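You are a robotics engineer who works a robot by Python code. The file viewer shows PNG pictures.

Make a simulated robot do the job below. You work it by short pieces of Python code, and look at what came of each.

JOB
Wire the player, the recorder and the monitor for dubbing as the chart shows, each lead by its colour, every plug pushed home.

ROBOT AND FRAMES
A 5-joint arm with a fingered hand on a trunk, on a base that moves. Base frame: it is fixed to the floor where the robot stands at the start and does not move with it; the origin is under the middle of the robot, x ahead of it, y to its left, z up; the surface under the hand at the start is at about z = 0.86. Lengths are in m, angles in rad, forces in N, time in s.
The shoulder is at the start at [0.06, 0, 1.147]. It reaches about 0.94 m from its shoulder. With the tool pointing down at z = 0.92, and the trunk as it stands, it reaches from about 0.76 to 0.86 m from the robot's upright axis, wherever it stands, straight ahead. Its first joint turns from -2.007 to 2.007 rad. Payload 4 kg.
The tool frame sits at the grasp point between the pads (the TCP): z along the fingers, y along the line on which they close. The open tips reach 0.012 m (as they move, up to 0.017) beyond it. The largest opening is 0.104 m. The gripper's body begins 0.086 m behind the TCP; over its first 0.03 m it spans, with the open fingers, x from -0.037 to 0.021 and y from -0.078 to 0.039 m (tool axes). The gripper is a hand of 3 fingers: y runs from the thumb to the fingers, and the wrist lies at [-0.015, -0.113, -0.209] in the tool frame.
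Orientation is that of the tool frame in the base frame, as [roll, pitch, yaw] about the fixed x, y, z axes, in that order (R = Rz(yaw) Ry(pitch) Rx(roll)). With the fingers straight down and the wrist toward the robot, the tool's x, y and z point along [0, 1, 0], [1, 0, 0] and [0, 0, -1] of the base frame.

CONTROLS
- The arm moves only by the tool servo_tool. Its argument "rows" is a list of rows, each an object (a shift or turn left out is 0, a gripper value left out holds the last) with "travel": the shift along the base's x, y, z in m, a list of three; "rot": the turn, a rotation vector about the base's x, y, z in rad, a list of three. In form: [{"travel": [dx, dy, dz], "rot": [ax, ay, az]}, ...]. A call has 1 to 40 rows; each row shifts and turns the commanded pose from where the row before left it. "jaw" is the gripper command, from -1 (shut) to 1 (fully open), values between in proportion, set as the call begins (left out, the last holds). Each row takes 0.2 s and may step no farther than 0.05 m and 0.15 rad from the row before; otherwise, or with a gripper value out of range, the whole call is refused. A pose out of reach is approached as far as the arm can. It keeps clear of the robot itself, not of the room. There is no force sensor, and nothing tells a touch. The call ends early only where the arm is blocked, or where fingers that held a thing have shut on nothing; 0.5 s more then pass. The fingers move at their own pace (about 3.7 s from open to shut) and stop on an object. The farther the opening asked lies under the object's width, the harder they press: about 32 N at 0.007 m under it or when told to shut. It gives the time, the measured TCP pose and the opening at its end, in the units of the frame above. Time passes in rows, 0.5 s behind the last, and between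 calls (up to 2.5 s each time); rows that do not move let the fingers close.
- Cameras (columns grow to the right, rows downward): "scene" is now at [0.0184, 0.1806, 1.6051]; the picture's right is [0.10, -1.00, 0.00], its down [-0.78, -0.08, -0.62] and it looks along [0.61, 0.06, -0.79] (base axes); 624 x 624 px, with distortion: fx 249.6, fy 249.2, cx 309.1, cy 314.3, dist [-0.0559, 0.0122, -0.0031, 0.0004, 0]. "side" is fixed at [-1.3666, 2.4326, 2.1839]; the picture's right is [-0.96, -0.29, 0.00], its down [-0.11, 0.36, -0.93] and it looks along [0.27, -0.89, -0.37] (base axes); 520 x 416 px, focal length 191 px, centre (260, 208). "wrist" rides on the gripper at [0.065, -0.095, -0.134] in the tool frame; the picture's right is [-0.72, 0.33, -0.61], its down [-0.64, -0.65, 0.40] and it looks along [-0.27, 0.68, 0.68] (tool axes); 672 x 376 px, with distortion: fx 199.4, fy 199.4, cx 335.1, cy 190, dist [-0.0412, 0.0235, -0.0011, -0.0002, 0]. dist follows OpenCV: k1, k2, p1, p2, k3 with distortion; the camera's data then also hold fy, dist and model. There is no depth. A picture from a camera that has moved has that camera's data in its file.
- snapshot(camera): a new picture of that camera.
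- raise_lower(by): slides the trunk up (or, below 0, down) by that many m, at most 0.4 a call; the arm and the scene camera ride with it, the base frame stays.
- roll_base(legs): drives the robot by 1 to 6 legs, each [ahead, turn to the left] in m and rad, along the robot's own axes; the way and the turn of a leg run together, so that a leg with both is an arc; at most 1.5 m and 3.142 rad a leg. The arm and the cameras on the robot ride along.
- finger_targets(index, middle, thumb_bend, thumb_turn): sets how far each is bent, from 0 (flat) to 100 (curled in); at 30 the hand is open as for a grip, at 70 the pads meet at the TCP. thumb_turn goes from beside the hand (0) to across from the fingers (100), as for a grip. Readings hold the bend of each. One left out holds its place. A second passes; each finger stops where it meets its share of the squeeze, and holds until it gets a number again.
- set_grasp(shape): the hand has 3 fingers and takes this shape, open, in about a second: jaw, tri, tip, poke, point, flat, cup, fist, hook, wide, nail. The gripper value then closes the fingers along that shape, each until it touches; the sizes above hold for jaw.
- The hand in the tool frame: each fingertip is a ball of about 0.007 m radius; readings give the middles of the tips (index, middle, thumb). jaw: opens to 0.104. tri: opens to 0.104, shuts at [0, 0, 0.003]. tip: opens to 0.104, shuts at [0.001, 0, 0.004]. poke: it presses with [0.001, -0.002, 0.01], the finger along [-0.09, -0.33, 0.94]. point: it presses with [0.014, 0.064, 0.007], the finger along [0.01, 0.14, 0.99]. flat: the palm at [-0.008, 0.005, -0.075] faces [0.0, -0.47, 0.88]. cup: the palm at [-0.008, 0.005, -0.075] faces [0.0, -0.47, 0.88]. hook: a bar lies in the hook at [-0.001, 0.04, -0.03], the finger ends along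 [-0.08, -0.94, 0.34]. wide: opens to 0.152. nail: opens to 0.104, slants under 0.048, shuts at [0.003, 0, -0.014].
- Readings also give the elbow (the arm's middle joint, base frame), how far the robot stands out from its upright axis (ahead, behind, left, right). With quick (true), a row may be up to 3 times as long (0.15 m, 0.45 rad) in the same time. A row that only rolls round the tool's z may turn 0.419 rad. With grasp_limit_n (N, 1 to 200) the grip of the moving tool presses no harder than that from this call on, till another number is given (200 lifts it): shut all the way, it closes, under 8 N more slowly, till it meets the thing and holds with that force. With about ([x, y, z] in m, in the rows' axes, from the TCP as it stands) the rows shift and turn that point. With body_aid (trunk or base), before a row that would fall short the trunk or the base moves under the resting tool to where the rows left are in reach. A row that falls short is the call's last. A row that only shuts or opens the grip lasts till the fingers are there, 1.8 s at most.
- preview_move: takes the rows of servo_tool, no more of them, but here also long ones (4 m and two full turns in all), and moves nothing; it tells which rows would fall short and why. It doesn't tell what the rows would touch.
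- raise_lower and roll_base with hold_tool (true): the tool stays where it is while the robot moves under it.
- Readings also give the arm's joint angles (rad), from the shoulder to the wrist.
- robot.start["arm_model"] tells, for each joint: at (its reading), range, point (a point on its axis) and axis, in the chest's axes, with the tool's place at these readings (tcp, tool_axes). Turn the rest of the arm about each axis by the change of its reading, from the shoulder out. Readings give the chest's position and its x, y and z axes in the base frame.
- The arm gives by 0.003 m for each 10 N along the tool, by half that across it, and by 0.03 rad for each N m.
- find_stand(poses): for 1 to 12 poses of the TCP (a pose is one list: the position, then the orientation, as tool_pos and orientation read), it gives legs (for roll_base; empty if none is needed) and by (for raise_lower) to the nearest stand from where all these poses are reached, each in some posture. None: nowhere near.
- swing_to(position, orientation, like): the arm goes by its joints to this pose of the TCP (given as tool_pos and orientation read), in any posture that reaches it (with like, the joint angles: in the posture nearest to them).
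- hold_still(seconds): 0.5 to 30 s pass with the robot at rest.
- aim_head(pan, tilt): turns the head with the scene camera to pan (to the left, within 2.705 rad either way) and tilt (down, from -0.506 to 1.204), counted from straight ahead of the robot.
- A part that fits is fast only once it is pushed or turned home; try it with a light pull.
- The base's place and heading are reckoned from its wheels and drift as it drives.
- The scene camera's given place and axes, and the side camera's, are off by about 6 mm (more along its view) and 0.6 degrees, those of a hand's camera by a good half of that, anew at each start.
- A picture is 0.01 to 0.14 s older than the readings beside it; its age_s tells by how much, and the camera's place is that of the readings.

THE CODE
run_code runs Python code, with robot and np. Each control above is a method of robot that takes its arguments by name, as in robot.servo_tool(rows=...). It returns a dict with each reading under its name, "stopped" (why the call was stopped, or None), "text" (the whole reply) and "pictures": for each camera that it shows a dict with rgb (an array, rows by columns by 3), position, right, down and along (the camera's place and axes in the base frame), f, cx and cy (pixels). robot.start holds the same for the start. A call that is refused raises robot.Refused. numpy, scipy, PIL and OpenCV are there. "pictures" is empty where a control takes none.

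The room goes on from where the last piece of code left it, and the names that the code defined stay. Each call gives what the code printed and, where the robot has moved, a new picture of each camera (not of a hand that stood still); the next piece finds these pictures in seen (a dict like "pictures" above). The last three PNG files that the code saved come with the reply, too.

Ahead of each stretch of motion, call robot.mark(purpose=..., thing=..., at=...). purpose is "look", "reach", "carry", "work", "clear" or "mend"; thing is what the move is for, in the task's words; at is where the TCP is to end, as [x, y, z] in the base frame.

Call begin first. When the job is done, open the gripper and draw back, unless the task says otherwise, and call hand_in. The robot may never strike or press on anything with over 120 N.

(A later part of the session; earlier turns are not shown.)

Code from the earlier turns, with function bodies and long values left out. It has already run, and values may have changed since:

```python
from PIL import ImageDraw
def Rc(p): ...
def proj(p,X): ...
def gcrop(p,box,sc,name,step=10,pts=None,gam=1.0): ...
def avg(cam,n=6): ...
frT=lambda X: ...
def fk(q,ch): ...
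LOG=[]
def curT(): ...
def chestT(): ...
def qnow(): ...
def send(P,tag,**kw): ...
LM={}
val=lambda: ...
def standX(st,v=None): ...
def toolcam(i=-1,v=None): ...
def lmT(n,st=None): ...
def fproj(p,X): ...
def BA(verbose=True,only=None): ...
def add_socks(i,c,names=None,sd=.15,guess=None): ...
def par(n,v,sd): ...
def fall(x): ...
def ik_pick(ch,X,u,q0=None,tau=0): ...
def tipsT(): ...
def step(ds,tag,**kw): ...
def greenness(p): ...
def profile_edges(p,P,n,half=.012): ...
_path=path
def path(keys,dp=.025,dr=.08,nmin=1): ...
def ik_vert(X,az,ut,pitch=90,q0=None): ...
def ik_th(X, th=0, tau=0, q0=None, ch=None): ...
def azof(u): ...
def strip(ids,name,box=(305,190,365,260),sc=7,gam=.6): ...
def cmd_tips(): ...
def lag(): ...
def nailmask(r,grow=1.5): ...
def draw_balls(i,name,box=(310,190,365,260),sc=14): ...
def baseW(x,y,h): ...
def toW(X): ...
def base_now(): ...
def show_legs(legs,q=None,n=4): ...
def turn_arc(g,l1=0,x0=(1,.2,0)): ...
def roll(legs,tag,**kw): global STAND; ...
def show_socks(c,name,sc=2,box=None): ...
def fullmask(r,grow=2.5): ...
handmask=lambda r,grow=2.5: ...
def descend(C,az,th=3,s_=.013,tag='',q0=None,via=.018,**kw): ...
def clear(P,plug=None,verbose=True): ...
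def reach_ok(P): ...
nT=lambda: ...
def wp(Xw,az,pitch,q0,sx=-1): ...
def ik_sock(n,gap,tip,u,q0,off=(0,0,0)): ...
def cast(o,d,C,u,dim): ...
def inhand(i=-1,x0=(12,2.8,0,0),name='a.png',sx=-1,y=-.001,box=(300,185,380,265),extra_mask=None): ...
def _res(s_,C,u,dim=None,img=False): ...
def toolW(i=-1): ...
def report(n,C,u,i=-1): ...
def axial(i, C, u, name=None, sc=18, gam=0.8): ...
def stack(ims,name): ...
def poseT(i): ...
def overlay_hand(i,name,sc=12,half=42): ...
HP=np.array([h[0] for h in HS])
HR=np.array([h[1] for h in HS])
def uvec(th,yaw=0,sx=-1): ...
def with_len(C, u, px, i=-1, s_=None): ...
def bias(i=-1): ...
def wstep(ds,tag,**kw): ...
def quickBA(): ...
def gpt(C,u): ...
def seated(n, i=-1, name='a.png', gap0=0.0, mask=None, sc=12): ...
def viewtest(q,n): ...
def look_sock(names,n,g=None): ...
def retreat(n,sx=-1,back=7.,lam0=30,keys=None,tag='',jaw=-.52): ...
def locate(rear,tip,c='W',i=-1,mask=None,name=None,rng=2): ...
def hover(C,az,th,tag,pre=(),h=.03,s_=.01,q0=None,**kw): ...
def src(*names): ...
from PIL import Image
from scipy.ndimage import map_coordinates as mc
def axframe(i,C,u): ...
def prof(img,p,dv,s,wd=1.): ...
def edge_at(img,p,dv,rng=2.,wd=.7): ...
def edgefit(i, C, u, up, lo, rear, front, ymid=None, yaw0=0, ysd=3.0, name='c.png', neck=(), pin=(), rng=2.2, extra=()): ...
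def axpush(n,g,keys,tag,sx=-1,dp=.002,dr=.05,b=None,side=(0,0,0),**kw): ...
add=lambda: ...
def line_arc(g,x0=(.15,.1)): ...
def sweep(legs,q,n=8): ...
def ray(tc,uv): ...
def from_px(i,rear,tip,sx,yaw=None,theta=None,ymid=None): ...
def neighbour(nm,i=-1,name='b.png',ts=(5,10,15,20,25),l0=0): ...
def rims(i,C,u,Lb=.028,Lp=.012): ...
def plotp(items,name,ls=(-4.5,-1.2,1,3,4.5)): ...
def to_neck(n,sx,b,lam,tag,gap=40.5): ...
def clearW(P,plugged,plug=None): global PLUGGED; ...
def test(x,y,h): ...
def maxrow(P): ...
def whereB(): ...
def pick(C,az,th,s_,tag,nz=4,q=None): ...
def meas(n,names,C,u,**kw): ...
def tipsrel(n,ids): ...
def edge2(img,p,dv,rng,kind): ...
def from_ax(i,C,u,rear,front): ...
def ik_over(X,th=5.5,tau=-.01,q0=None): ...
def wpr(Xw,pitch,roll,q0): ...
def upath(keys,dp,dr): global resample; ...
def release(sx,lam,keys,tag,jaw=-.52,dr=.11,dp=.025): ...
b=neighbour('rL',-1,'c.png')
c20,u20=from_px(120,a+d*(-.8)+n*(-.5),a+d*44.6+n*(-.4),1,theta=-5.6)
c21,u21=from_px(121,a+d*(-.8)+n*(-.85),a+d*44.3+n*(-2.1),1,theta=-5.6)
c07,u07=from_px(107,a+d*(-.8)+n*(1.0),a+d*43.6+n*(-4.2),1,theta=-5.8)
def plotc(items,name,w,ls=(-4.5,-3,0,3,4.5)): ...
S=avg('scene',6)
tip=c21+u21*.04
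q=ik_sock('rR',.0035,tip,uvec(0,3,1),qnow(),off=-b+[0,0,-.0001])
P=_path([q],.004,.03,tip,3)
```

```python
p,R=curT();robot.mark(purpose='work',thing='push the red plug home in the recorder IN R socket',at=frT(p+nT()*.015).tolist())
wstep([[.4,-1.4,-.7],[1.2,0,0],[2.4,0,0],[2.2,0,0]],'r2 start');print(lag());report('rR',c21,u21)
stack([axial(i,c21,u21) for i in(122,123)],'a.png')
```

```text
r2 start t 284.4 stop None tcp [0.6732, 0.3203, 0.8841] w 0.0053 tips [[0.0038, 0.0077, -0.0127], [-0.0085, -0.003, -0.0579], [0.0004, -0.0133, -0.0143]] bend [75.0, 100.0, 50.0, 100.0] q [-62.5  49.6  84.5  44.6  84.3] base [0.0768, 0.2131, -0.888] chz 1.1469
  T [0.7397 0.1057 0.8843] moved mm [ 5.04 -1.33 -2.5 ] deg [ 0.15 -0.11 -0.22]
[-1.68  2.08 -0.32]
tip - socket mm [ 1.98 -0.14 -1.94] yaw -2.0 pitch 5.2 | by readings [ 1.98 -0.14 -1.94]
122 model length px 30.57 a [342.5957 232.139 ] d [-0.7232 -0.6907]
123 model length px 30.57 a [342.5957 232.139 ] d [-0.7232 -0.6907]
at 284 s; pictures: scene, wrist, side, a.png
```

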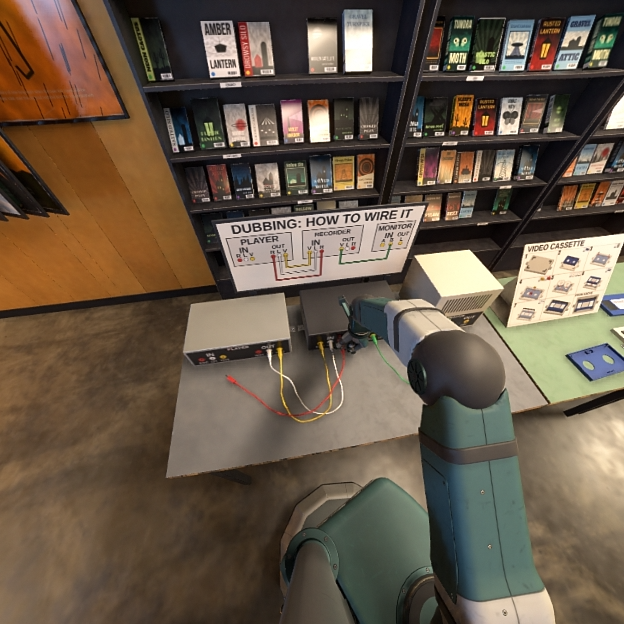

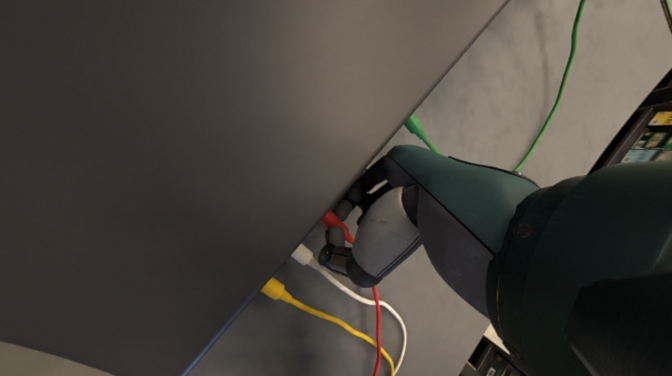

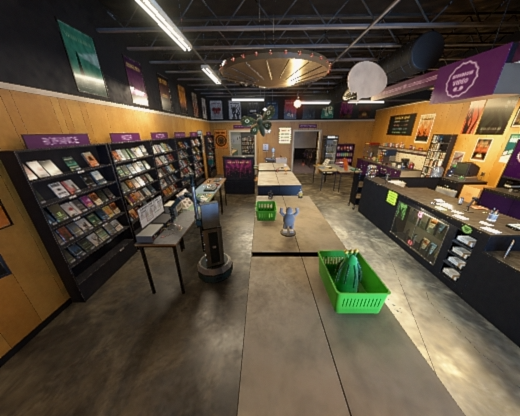

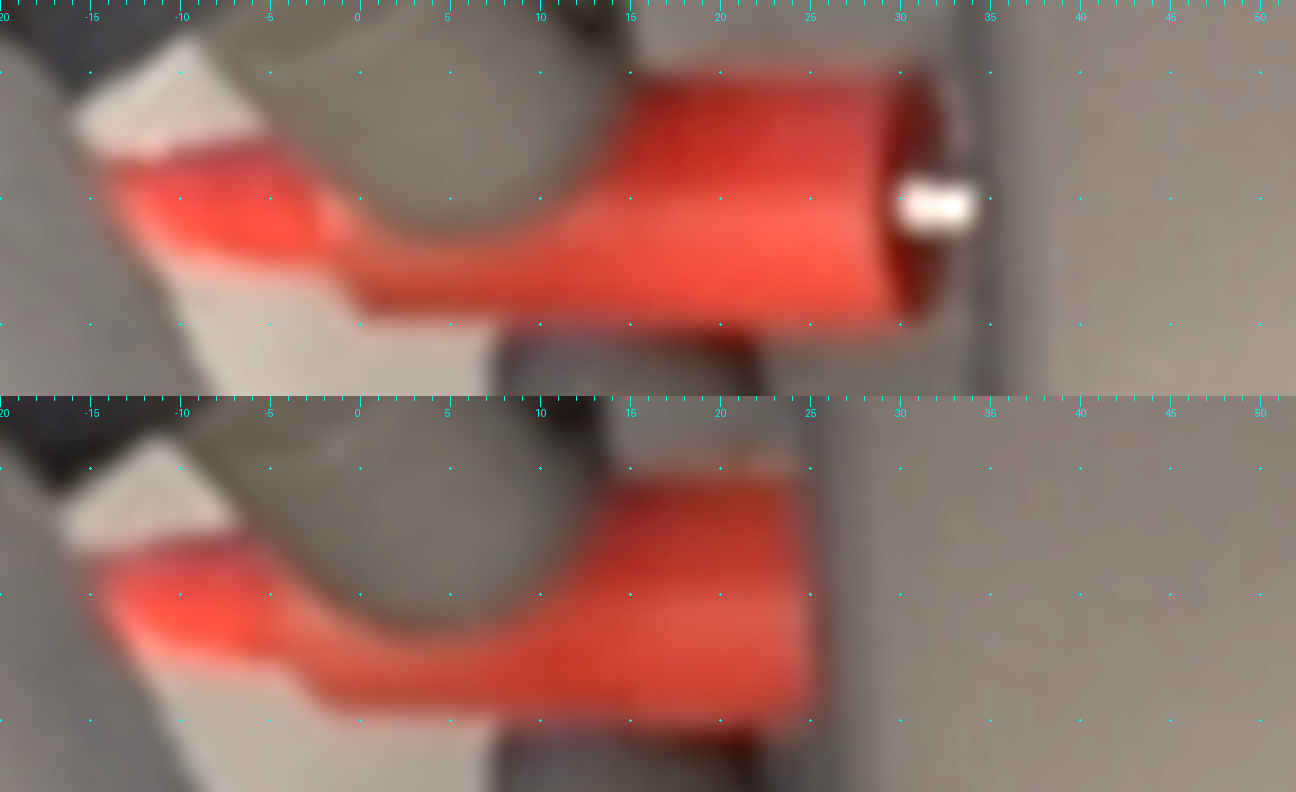

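```python
wstep([[-2.2,0,.4],[-1.,0,1.4]],'r2 ease');print(lag());report('rR',c21,u21)
stack([axial(i,c21,u21) for i in(122,123,124)],'a.png')
```

```text
r2 ease t 285.0 stop None tcp [0.6738, 0.3199, 0.8851] w 0.0053 tips [[0.0038, 0.0077, -0.0127], [-0.0085, -0.003, -0.0579], [0.0016, -0.0131, -0.0146]] bend [75.0, 100.0, 50.0, 100.0] q [-62.5  49.1  85.1  44.4  84.3] base [0.0768, 0.2131, -0.888] chz 1.1469
  T [0.7368 0.1056 0.8863] moved mm [-2.89 -0.09  2.08] deg [-0.12 -0.1   0.01]
[-1.3   1.74  0.06]
tip - socket mm [-0.93 -0.32  0.22] yaw -2.0 pitch 5.3 | by readings [-0.93 -0.32  0.22]
122 model length px 30.57 a [342.5957 232.139 ] d [-0.7232 -0.6907]
123 model length px 30.57 a [342.5957 232.139 ] d [-0.7232 -0.6907]
124 model length px 30.57 a [342.5957 232.139 ] d [-0.7232 -0.6907]
at 285 s; pictures: scene, wrist, side, a.png
```

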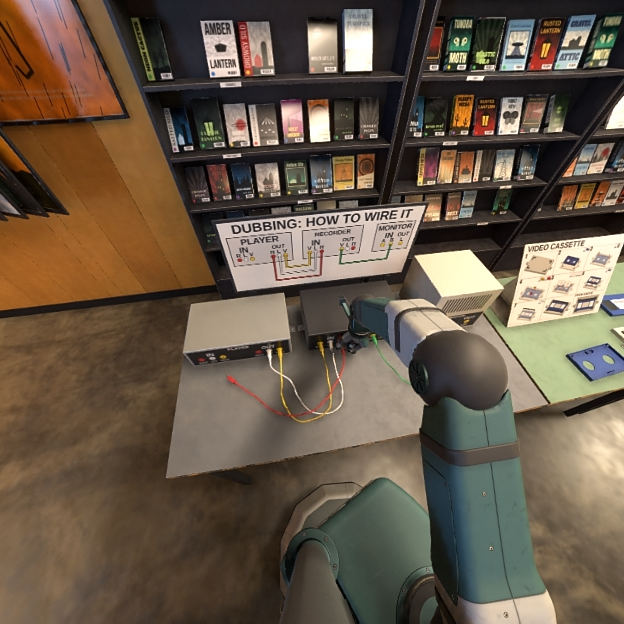

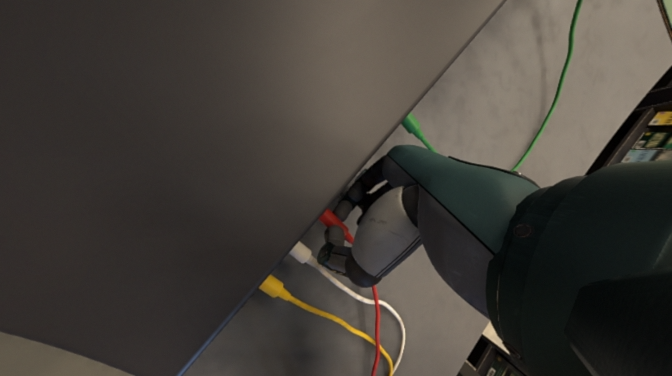

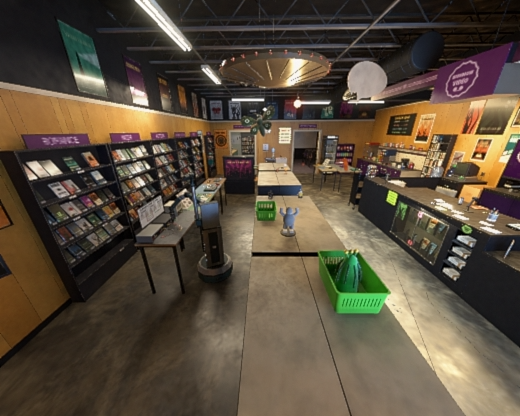

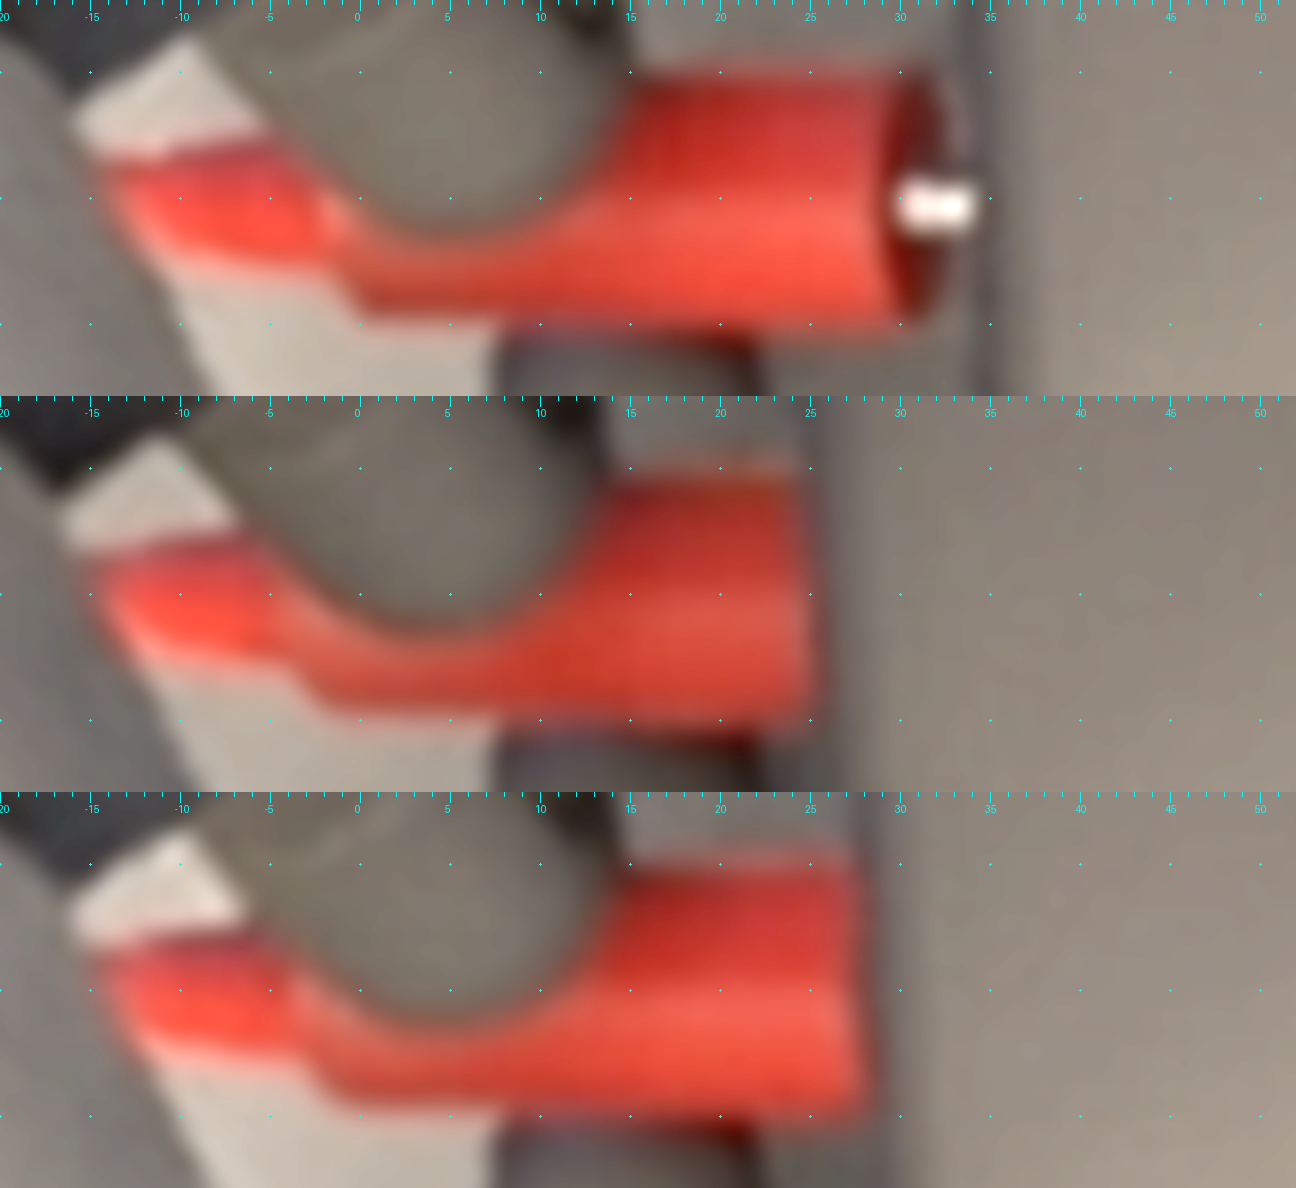

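```python
c22=c21-u21*.0014
wstep([[1.2,.1,.4],[1.6,0,.1],[2.,0,0],[1.6,0,0]],'r2 start2');print(lag());report('rR',c22,u21)
stack([axial(i,c22,u21) for i in(124,125)],'a.png')
```

```text
r2 start2 t 286.2 stop None tcp [0.6768, 0.321, 0.8856] w 0.0053 tips [[0.0038, 0.0077, -0.0127], [-0.0085, -0.003, -0.0579], [0.0016, -0.0131, -0.0146]] bend [75.0, 100.0, 50.0, 100.0] q [-62.4  49.7  83.7  45.3  84.2] base [0.0768, 0.2131, -0.888] chz 1.1469
  T [0.7407 0.1051 0.8871] moved mm [ 3.9  -0.48  0.8 ] deg [ 0.1   0.27 -0.07]
[-3.58  1.4   0.44]
tip - socket mm [ 1.65 -0.65  0.73] yaw -2.1 pitch 5.0 | by readings [ 1.65 -0.65  0.73]
124 model length px 30.41 a [343.6395 233.1341] d [-0.7232 -0.6906]
125 model length px 30.41 a [343.6395 233.1341] d [-0.7232 -0.6906]
at 286 s; pictures: scene, wrist, side, a.png
```

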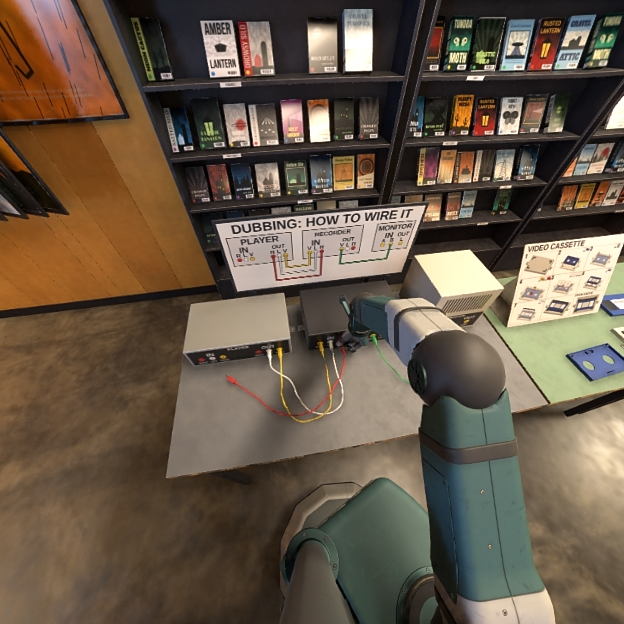

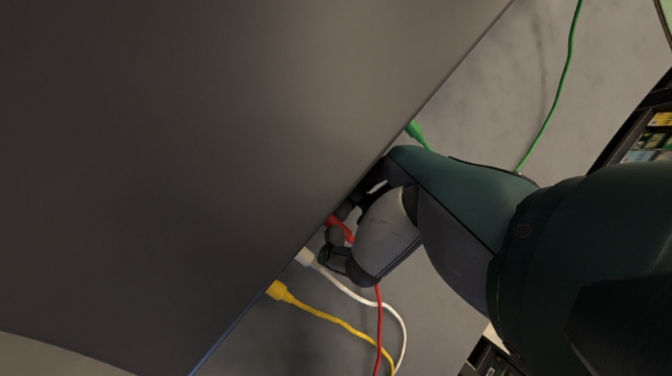

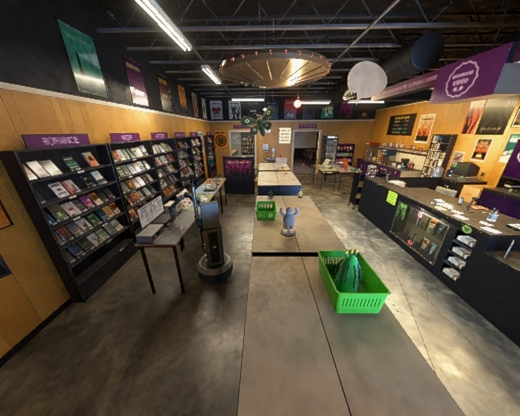

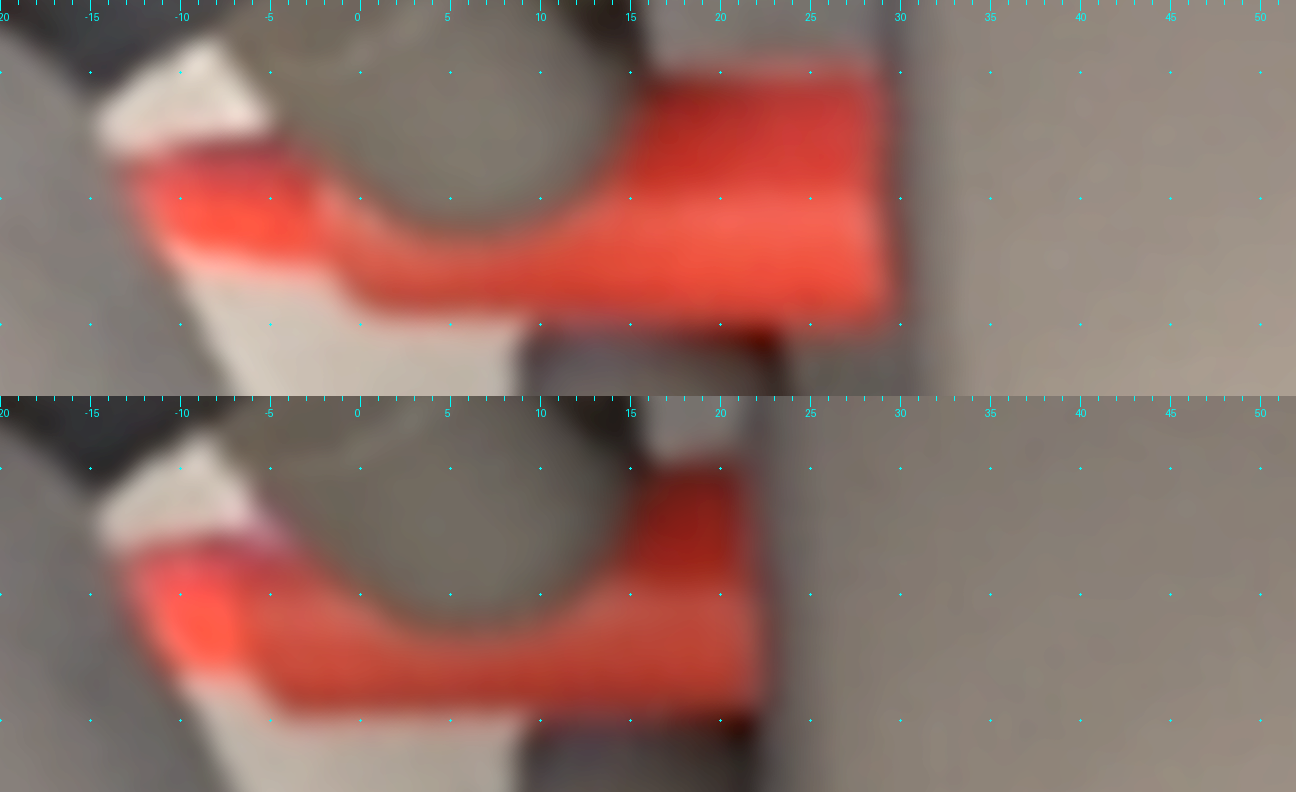

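```python
def lat(nm,i,ts):
    p,R=toolW(i);u=R.T@[1,0,0];C=R.T@(LM[nm](val())-p)-u*.028;tc,a,d,n=axframe(i,C,u);w=np.cross(u,C-tc['position']);w/=np.linalg.norm(w)
    hw=abs((proj(tc,C+w*.006)-proj(tc,C-w*.006))@n/2)
    E=np.array([[edge_at(tc['rgb'],a+d*t+n*(sg*hw),n,2.5)[0] for sg in(-1,1)] for t in ts])
    J=[(proj(tc,C-R.T@np.array(v)*1e-3)-a)@n for v in([0,1,0],[0,0,1])]
    return np.median(E.mean(1)),J,np.median(E[:,1]-E[:,0]),hw,axial(i,C,u,sc=9)
import io,contextlib
ims=[]
for i,names in((96,['oV']),(97,['oV']),(107,['rV','oV']),(108,['rV','oV']),(109,['rV','oV']),(121,['rV','rL','oV']),(122,['rV','rL','oV']),(123,['rV','rL','oV']),(124,['rV','rL','oV']),(125,['rV','rL','oV'])):
    with contextlib.redirect_stdout(io.StringIO()):o=[lat(nm,i,(3,5,7,9)) for nm in names]
    A=np.array([x[1] for x in o]);y=np.array([x[0] for x in o]);s=np.linalg.lstsq(A,y,rcond=None)[0]
    print(i,y.round(2),A.round(2).tolist(),'bias y,z',s.round(2),'dw',[round(x[2],2) for x in o])
    if i in(108,122,125):ims+=[x[4] for x in o]
stack(ims,'a.png')
print({n:LM[n](val()).round(4).tolist() for n in('rV','rL','rR','oV','oL','oR','pR','pL','pV')})
```

```text
code44:7: RuntimeWarning: invalid value encountered in divide
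  im=(255*np.clip(im/np.percentile(im,99.8),0,1)**gam).astype(np.uint8);I=Image.fromarray(im);dr=ImageDraw.Draw(I)
code44:7: RuntimeWarning: invalid value encountered in cast
  im=(255*np.clip(im/np.percentile(im,99.8),0,1)**gam).astype(np.uint8);I=Image.fromarray(im);dr=ImageDraw.Draw(I)
96 [-4.5] [[2.35, -2.56]] bias y,z [-0.88  0.95] dw [np.float64(0.0)]
97 [-4.5] [[2.2, -2.56]] bias y,z [-0.87  1.01] dw [np.float64(0.0)]
107 [0.59 1.02] [[1.29, 0.28], [0.93, -0.88]] bias y,z [ 0.57 -0.56] dw [np.float64(0.37), np.float64(0.0)]
108 [-0.3 -0.7] [[1.28, 0.28], [0.94, -0.89]] bias y,z [-0.33  0.44] dw [np.float64(0.27), np.float64(-0.22)]
109 [-0.44 -1.55] [[1.26, 0.27], [0.93, -0.87]] bias y,z [-0.59  1.14] dw [np.float64(0.07), np.float64(-0.3)]
121 [ 0.34 -0.29  0.3 ] [[1.31, 0.54], [1.26, 0.25], [0.97, -0.69]] bias y,z [ 0.1  -0.16] dw [np.float64(0.3), np.float64(0.3), np.float64(-0.05)]
122 [ 0.16 -0.31  1.12] [[1.33, 0.52], [1.27, 0.22], [0.95, -0.72]] bias y,z [ 0.28 -1.05] dw [np.float64(0.37), np.float64(0.35), np.float64(0.05)]
123 [-1.44 -1.96 -0.76] [[1.34, 0.55], [1.28, 0.24], [0.96, -0.73]] bias y,z [-1.16 -0.35] dw [np.float64(0.52), np.float64(0.37), np.float64(-0.17)]
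124 [-1.18 -1.63 -0.41] [[1.33, 0.53], [1.27, 0.24], [0.96, -0.71]] bias y,z [-0.9 -0.5] dw [np.float64(0.55), np.float64(0.3), np.float64(0.02)]
125 [-1.43 -2.01 -1.14] [[1.32, 0.53], [1.26, 0.24], [0.95, -0.7]] bias y,z [-1.3  -0.01] dw [np.float64(0.45), np.float64(0.32), np.float64(-0.12)]
{'rV': [0.814, 0.1968, 0.8998], 'rL': [0.814, 0.1628, 0.8998], 'rR': [0.814, 0.1288, 0.8998], 'oV': [0.814, 0.015, 0.8998], 'oL': [0.814, -0.019, 0.8998], 'oR': [0.814, -0.053, 0.8998], 'pR': [0.814, 0.4, 0.8998], 'pL': [0.814, 0.366, 0.8998], 'pV': [0.814, 0.332, 0.8998]}
at 286 s; pictures: a.png
```

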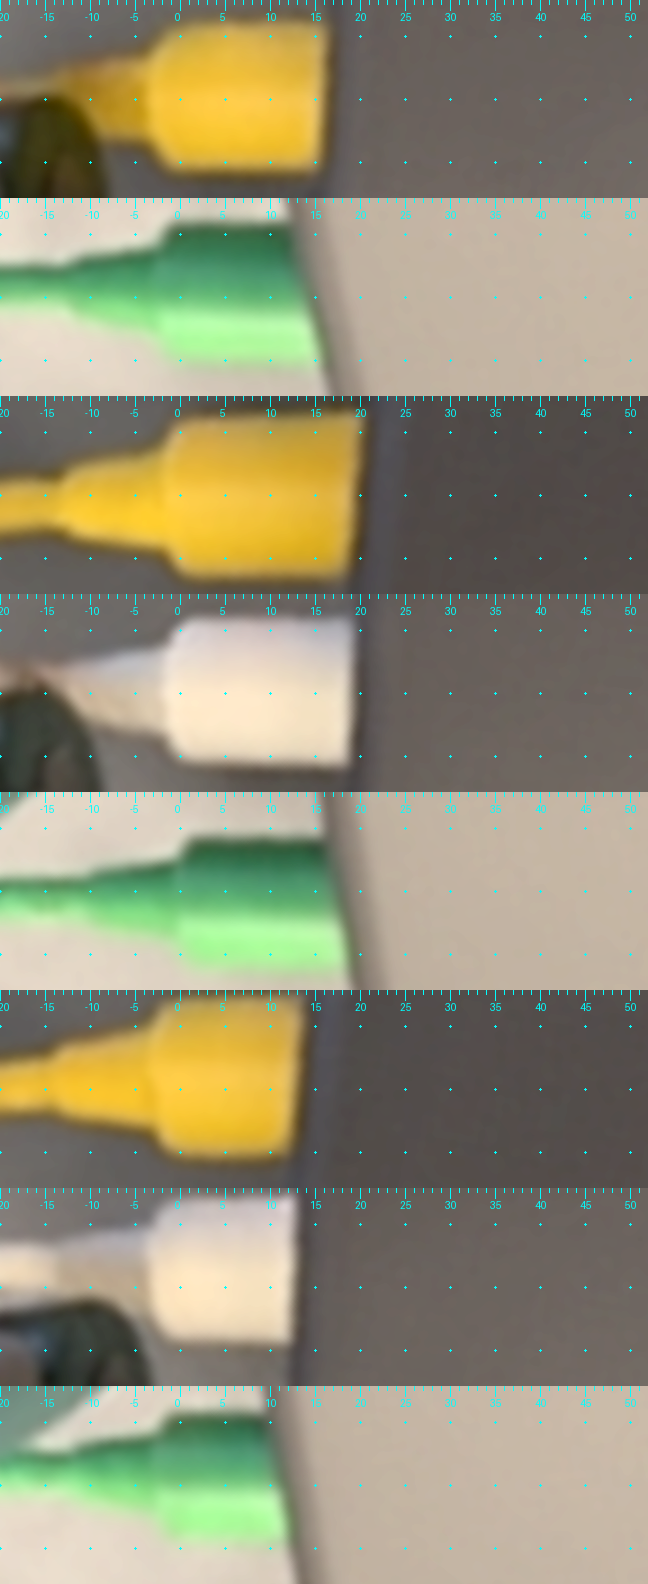

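```python
def rearoff(nm,i):
    p,R=toolW(i);u=R.T@[1,0,0];C=R.T@(LM[nm](val())-p)-u*.028;tc,a,d,n=axframe(i,C,u)
    return tc,a,d,n,[(proj(tc,C-R.T@np.array(v)*1e-3)-a)@np.array([d,n]).T for v in np.eye(3)]
def patch(tc,a,d,n,t,l):
    T,L=np.meshgrid(t,l);U=a+T[...,None]*d+L[...,None]*n
    return np.stack([mc(tc['rgb'][...,c].astype(float),[U[...,1],U[...,0]],order=1) for c in range(3)],-1)
def match(f0,f1,t,l,rng=4,w=None):
    A=patch(*f0[:4],t,l);A=A if w is None else A@w;A=A-A.mean((0,1));A/=np.linalg.norm(A)
    def cost(x):
        B=patch(*f1[:4],t+x[0],l+x[1]);B=B if w is None else B@w;B=B-B.mean((0,1));return 1-(A*B).sum()/np.linalg.norm(B)
    x=min([(a,b_) for a in np.arange(-rng,rng+.1,1) for b_ in np.arange(-3,3.1,1)],key=cost)
    from scipy.optimize import minimize
    o=minimize(cost,x,method='Nelder-Mead',options=dict(xatol=.02,fatol=1e-6,initial_simplex=np.array(x)+[[0,0],[.5,0],[0,.5]]));return o.x,o.fun
ref=122
for i in(121,122,123,124,125):
    A=[];y=[];s=''
    for nm in('rV','rL','oV'):
        f0,f1=rearoff(nm,ref),rearoff(nm,i);x,c_=match(f0,f1,np.arange(-4,8,.5),np.arange(-10,10 if nm!='rL' else 9,.5));A.append(np.array(f1[4]).T);y.append(x);s+=f' {nm} {x.round(2)} {c_:.3f}'
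    sol=np.linalg.lstsq(np.vstack(A),np.concatenate(y),rcond=None)[0];loc=np.linalg.solve(A[1][:,:2],y[1])
    x,c_=match(axframe(ref,c21,u21),axframe(i,c21,u21),np.arange(-4,3,.5),np.arange(3,9,.5),rng=7)
    print(i,s,'=>',sol.round(2),'rL only',loc.round(2),'held shift',x.round(2))
    p,R=toolW(i);print('     tip',((p+R@(c21+u21*(.04+x[0]/1.04e3))-LM['rR'](val()))*1e3+np.r_[loc,0]).round(2))
```

```text
121  rV [0.35 0.32] 0.010 rL [0.01 0.19] 0.021 oV [-0.99 -0.94] 0.006 => [ 0.43 -0.2   1.19] rL only [-0.02  0.15] held shift [0.11 0.05]
     tip [-13.78  -1.36   4.13]
122  rV [0. 0.] 0.000 rL [0. 0.] 0.000 oV [0. 0.] 0.000 => [0. 0. 0.] rL only [-0.  0.] held shift [0. 0.]
     tip [-3.07  1.15  0.52]
123  rV [ 1.08 -1.6 ] 0.010 rL [ 1.   -1.62] 0.012 oV [ 0.1  -1.91] 0.003 => [-0.42 -1.46  0.74] rL only [-0.81 -1.26] held shift [-1.93 -0.1 ]
     tip [-0.68 -1.33 -2.1 ]
124  rV [-1.11 -1.28] 0.006 rL [-1.26 -1.3 ] 0.004 oV [-1.89 -1.62] 0.003 => [ 1.44 -1.22  0.7 ] rL only [ 1.11 -1.03] held shift [-1.46 -0.23]
     tip [-1.22 -1.29  0.09]
125  rV [-1.26 -1.65] 0.007 rL [-1.06 -1.55] 0.021 oV [-2.25 -2.18] 0.005 => [ 1.67 -1.58  1.03] rL only [ 0.97 -1.24] held shift [-5.39  0.13]
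     tip [-1.14 -1.74  0.4 ]
at 286 s; pictures: none, as the robot has not moved
```

```python
c23=c21-u21*.0052;tip=c23+u21*.04
for lam in(0,2,3,4):
    q=ik_sock('rR',-.003,tip,uvec(lam,3.5,1),qnow());p,R=fk(q,chestT());U=R@u21;print(lam,'yaw',round(azof(U)-azof(nT()),1),'pitch',round(np.degrees(np.arcsin(U[2])),1));clear([(p,R)])
print(HP[14:17],HR[14:17])
q=ik_sock('rR',.0095,tip,uvec(2,3.5,1),qnow(),off=[0,-.0003,-.0008])
P=_path([q],.004,.03,tip,3);assert reach_ok(P)
robot.mark(purpose='mend',thing='red plug: pin met the face beside the hole, line it up again',at=frT(P[-1][0]).tolist())
send(P,'r2 off');print(lag());report('rR',c23,u21)
stack([axial(121,c21,u21),axial(-1,c23,u21)],'a.png')
def local(i,nm='rL',ref=122):
    f0,f1=rearoff(nm,ref),rearoff(nm,i);x,c_=match(f0,f1,np.arange(-4,8,.5),np.arange(-10,9,.5));return np.r_[np.linalg.solve(np.array(f1[4]).T[:,:2],x),0]
print(local(-1),local(-1,'rV'))
```

```text
0 yaw -1.5 pitch 5.9
clear {'rec': (1, 0, 15), 'table': (23, 0, 1), 'oV': (45, 0, 3), 'rV': (39, 0, 8), 'rL': (13, 0, 7)}
2 yaw -2.7 pitch 7.5
clear {'rec': (3, 0, 15), 'table': (22, 0, 1), 'oV': (45, 0, 3), 'rV': (38, 0, 8), 'rL': (13, 0, 7)}
3 yaw -3.3 pitch 8.3
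clear {'rec': (4, 0, 15), 'table': (22, 0, 1), 'oV': (45, 0, 3), 'rV': (38, 0, 8), 'rL': (12, 0, 7)}
4 yaw -3.9 pitch 9.1
clear {'rec': (5, 0, 15), 'table': (22, 0, 1), 'oV': (46, 0, 3), 'rV': (38, 0, 8), 'rL': (12, 0, 7)}
[[-0.02  -0.03  -0.1  ]
 [ 0.015  0.024 -0.073]
 [ 0.015  0.012 -0.07 ]] [0.008 0.008 0.008]
r2 off t 287.0 stop None tcp [0.6713, 0.3197, 0.8848] w 0.005 tips [[0.0038, 0.0077, -0.0127], [-0.0085, -0.003, -0.0579], [0.0032, -0.0131, -0.0146]] bend [75.0, 100.0, 50.0, 100.0] q [-62.5  47.7  88.2  40.1  84.9] base [0.0768, 0.2131, -0.888] chz 1.1469
  n 3 T [0.7359 0.1047 0.8854] err mm [ 1.89 -1.22  0.67] deg [-0.18 -0.41  0.11]
[-1.47  0.25  1.2 ]
tip - socket mm [-7.64 -1.35  0.09] yaw -2.6 pitch 7.9 | by readings [-7.64 -1.35  0.09]
121 model length px 30.57 a [342.5957 232.139 ] d [-0.7232 -0.6907]
-1 model length px 29.96 a [346.4446 235.8076] d [-0.7234 -0.6904]
[0.5672 0.5882 0.    ] [0.5814 0.562  0.    ]
at 287 s; pictures: scene, wrist, side, a.png
```

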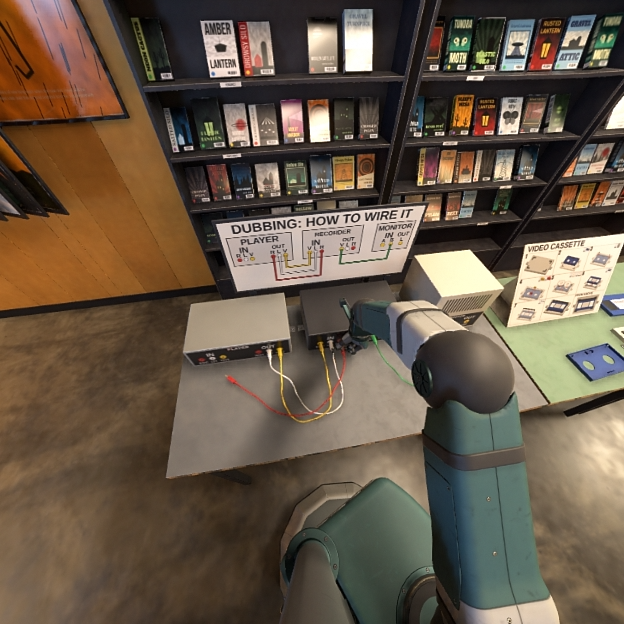

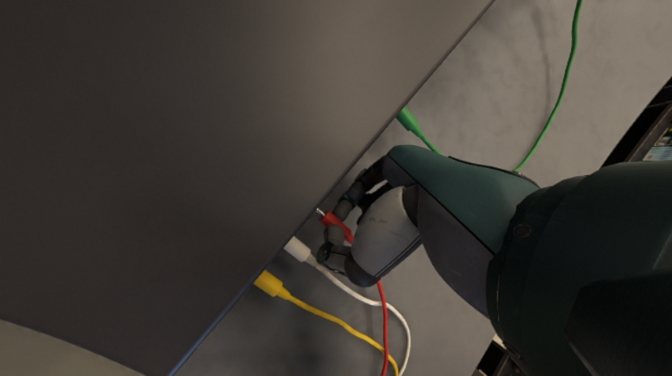

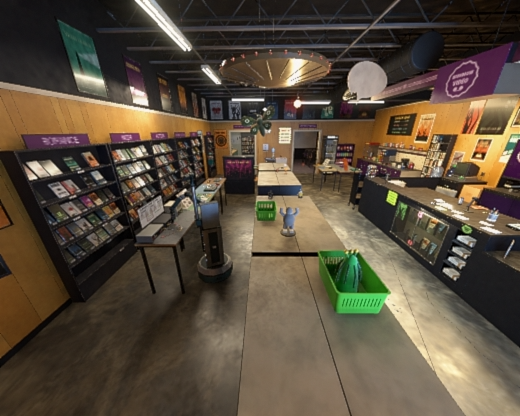

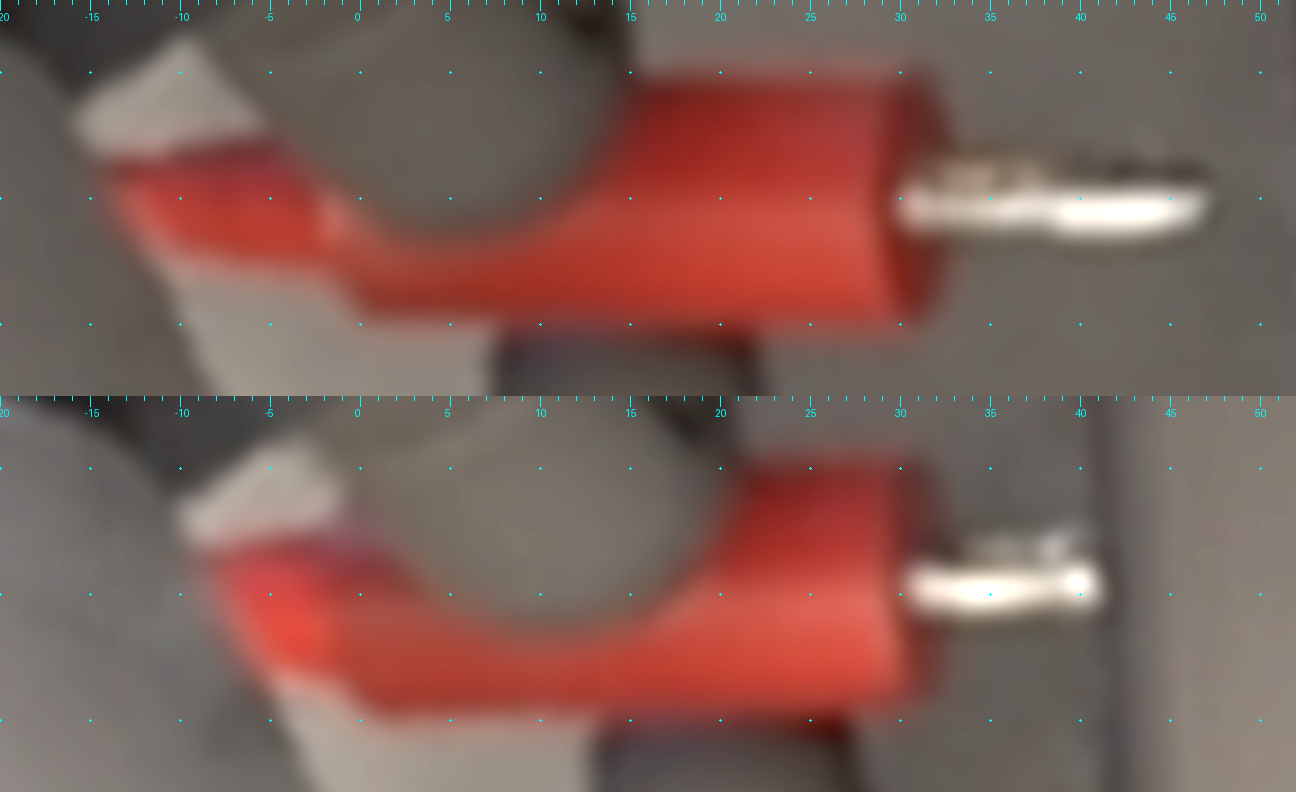

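```python
LOG[-1]['W']=avg('wrist',10);I=len(LOG)-1
for i,c_ in((121,c21),(I,c23)):
    tc,a,d,n=axframe(i,c_,u21)
    lo=[(t,round(float(7+edge_at(tc['rgb'],a+d*t+n*7,n,1.6)[0]),2)) for t in(1,3,5,10,14,18,24,26,28)]
    up=[(t,round(float(-7+edge_at(tc['rgb'],a+d*t-n*7,n,1.6)[0]),2)) for t in(19,21,23,25,27,28)]
    s=np.arange(-4,4,.05);pin=[(t,round(float(s[np.argmax(prof(tc['rgb'],a+d*t,n,s,.5).sum(1))]),2)) for t in(31,33,35,37,39)]
    print(i,'lo',lo,'up',up,'pin',pin)
tc,a,d,n=axframe(I,c23,u21)
for th in(-5.6,-3,-1):
    c_,u_=from_px(I,a+d*.3+n*.25,a+d*44.6+n*(-1.15),1,theta=th);print(rims(I,c_,u_));report('rR',c_,u_)
print(rims(121,c21,u21))
plotc([(121,c21,u21,0),(I,c23,u21,-.5)],'a.png',[.3,.59,.11],ls=(-4.5,-3.3,1,3.3,4.5))
plotc([(121,c21,u21,0),(I,c23,u21,-.5)],'b.png',[.3,.59,.11],ls=(-4.5,-3.3,2.5,3.3,4.5))
```

```text
121 lo [(1, 6.8), (3, 6.8), (5, 6.85), (10, 7.15), (14, 7.05), (18, 7.0), (24, 7.05), (26, 6.95), (28, 7.15)] up [(19, -6.85), (21, -6.75), (23, -6.7), (25, -6.65), (27, -6.7), (28, -6.65)] pin [(31, 0.45), (33, 0.55), (35, 0.6), (37, 0.5), (39, 0.7)]
126 lo [(1, 6.85), (3, 6.9), (5, 6.8), (10, 6.7), (14, 7.15), (18, 6.65), (24, 6.5), (26, 6.5), (28, 6.25)] up [(19, -8.05), (21, -7.85), (23, -7.45), (25, -7.45), (27, -7.4), (28, -7.5)] pin [(31, -0.4), (33, -0.25), (35, -0.2), (37, -0.35), (39, -0.65)]
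[ 14.41 -11.36  -5.59  -0.58] [-0.38 -0.26  0.4   0.14  0.03]
[30.4716 16.8031  5.539 ]
tip - socket mm [-7.27 -0.57  0.21] yaw -1.2 pitch 8.9 | by readings [-7.27 -0.57  0.21]
[ 14.47 -11.33  -3.     1.11] [ 0.03  0.02 -0.03 -0.01 -0.  ]
[31.3045 16.5401  4.7681]
tip - socket mm [-7.15 -0.47 -1.18] yaw -1.0 pitch 5.9 | by readings [-7.15 -0.47 -1.18]
[ 14.5 -11.3  -1.    2.5] [ 0.29  0.23 -0.32 -0.13 -0.02]
[31.8951 16.303   4.1561]
tip - socket mm [-7.09 -0.41 -2.29] yaw -0.9 pitch 3.4 | by readings [-7.09 -0.41 -2.29]
[31.4634 16.8269  4.9558]
at 287 s; pictures: a.png, b.png
```

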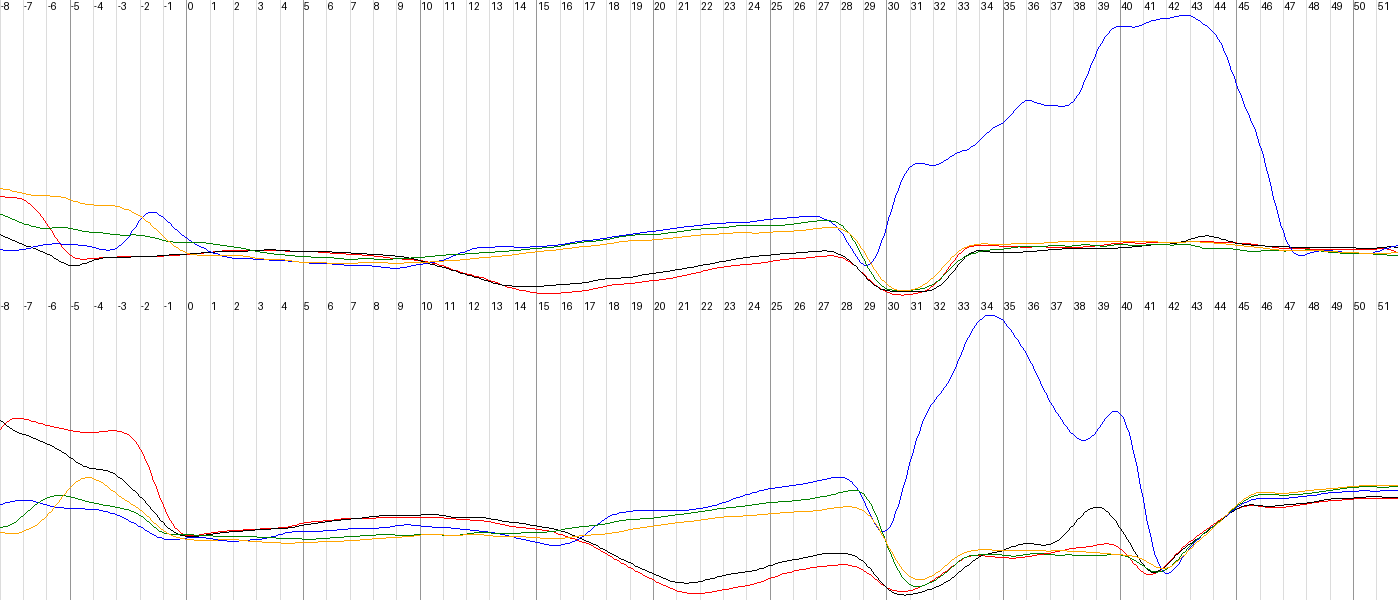

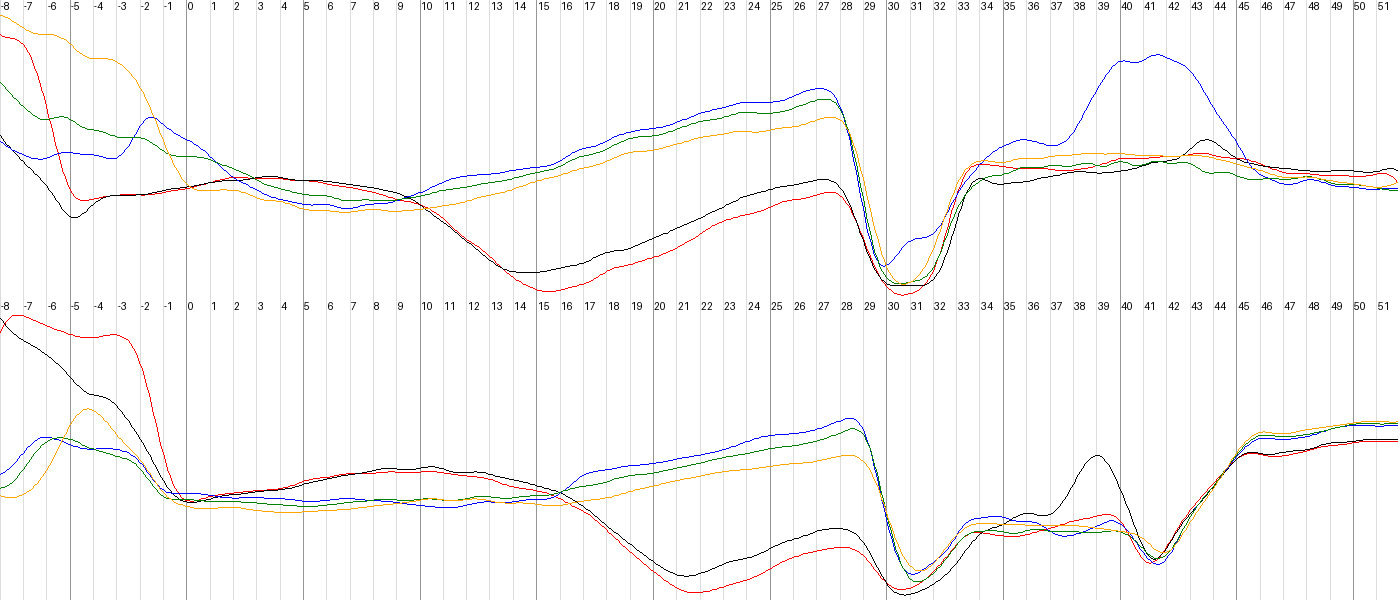

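```python
c24,u24=from_px(I,a+d*.0+n*.25,a+d*45.2+n*(-1.1),1,theta=-1.);tip=c24+u24*.04
q=ik_sock('rR',.0038,tip,uvec(3.5,4.5,1),qnow(),off=[0,.0001,-.0001])
P=_path([q],.004,.03,tip,3);assert reach_ok(P);clear(P)
send(P,'r2 near2');print(lag());d_=report('rR',c24,u24);print(local(-1),local(-1,'rV'))
stack([axial(I,c24,u24),axial(-1,c24,u24)],'a.png')
def zb(i):
    with contextlib.redirect_stdout(io.StringIO()):o=[lat(nm,i,(3,5,7,9)) for nm in('rV','rL','oV')]
    return np.linalg.lstsq(np.array([x[1] for x in o]),np.array([x[0] for x in o]),rcond=None)[0].round(2)
print(zb(I),zb(-1))
```

```text
[ 14.33 -11.36  -1.     2.86] [-0.04 -0.04  0.05  0.02  0.  ]
clear {'rec': (12, 3, 15), 'table': (22, 0, 1), 'oV': (44, 0, 3), 'rV': (40, 3, 8), 'rL': (14, 3, 7)}
r2 near2 t 288.0 stop None tcp [0.6734, 0.3221, 0.8846] w 0.005 tips [[0.0038, 0.0077, -0.0127], [-0.0085, -0.003, -0.0579], [0.0032, -0.0131, -0.0146]] bend [75.0, 100.0, 50.0, 100.0] q [-62.6  47.4  88.9  38.5  85.1] base [0.0768, 0.2131, -0.888] chz 1.1464
  n 3 T [0.7401 0.1071 0.8863] err mm [ 0.74  1.81 -0.64] deg [-0.05  0.19  0.23]
[-0.65  1.8   0.56]
tip - socket mm [-3.07  2.07 -0.83] yaw -1.1 pitch 4.4 | by readings [-3.07  2.07 -0.83]
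[-0.8068 -0.8518  0.    ] [-0.9753 -0.8655  0.    ]
126 model length px 31.0 a [346.5728 235.5913] d [-0.7437 -0.6686]
-1 model length px 31.0 a [346.5728 235.5913] d [-0.7437 -0.6686]
[ 0.58 -0.11] [-0.8  -0.46]
at 288 s; pictures: scene, wrist, side, a.png
```

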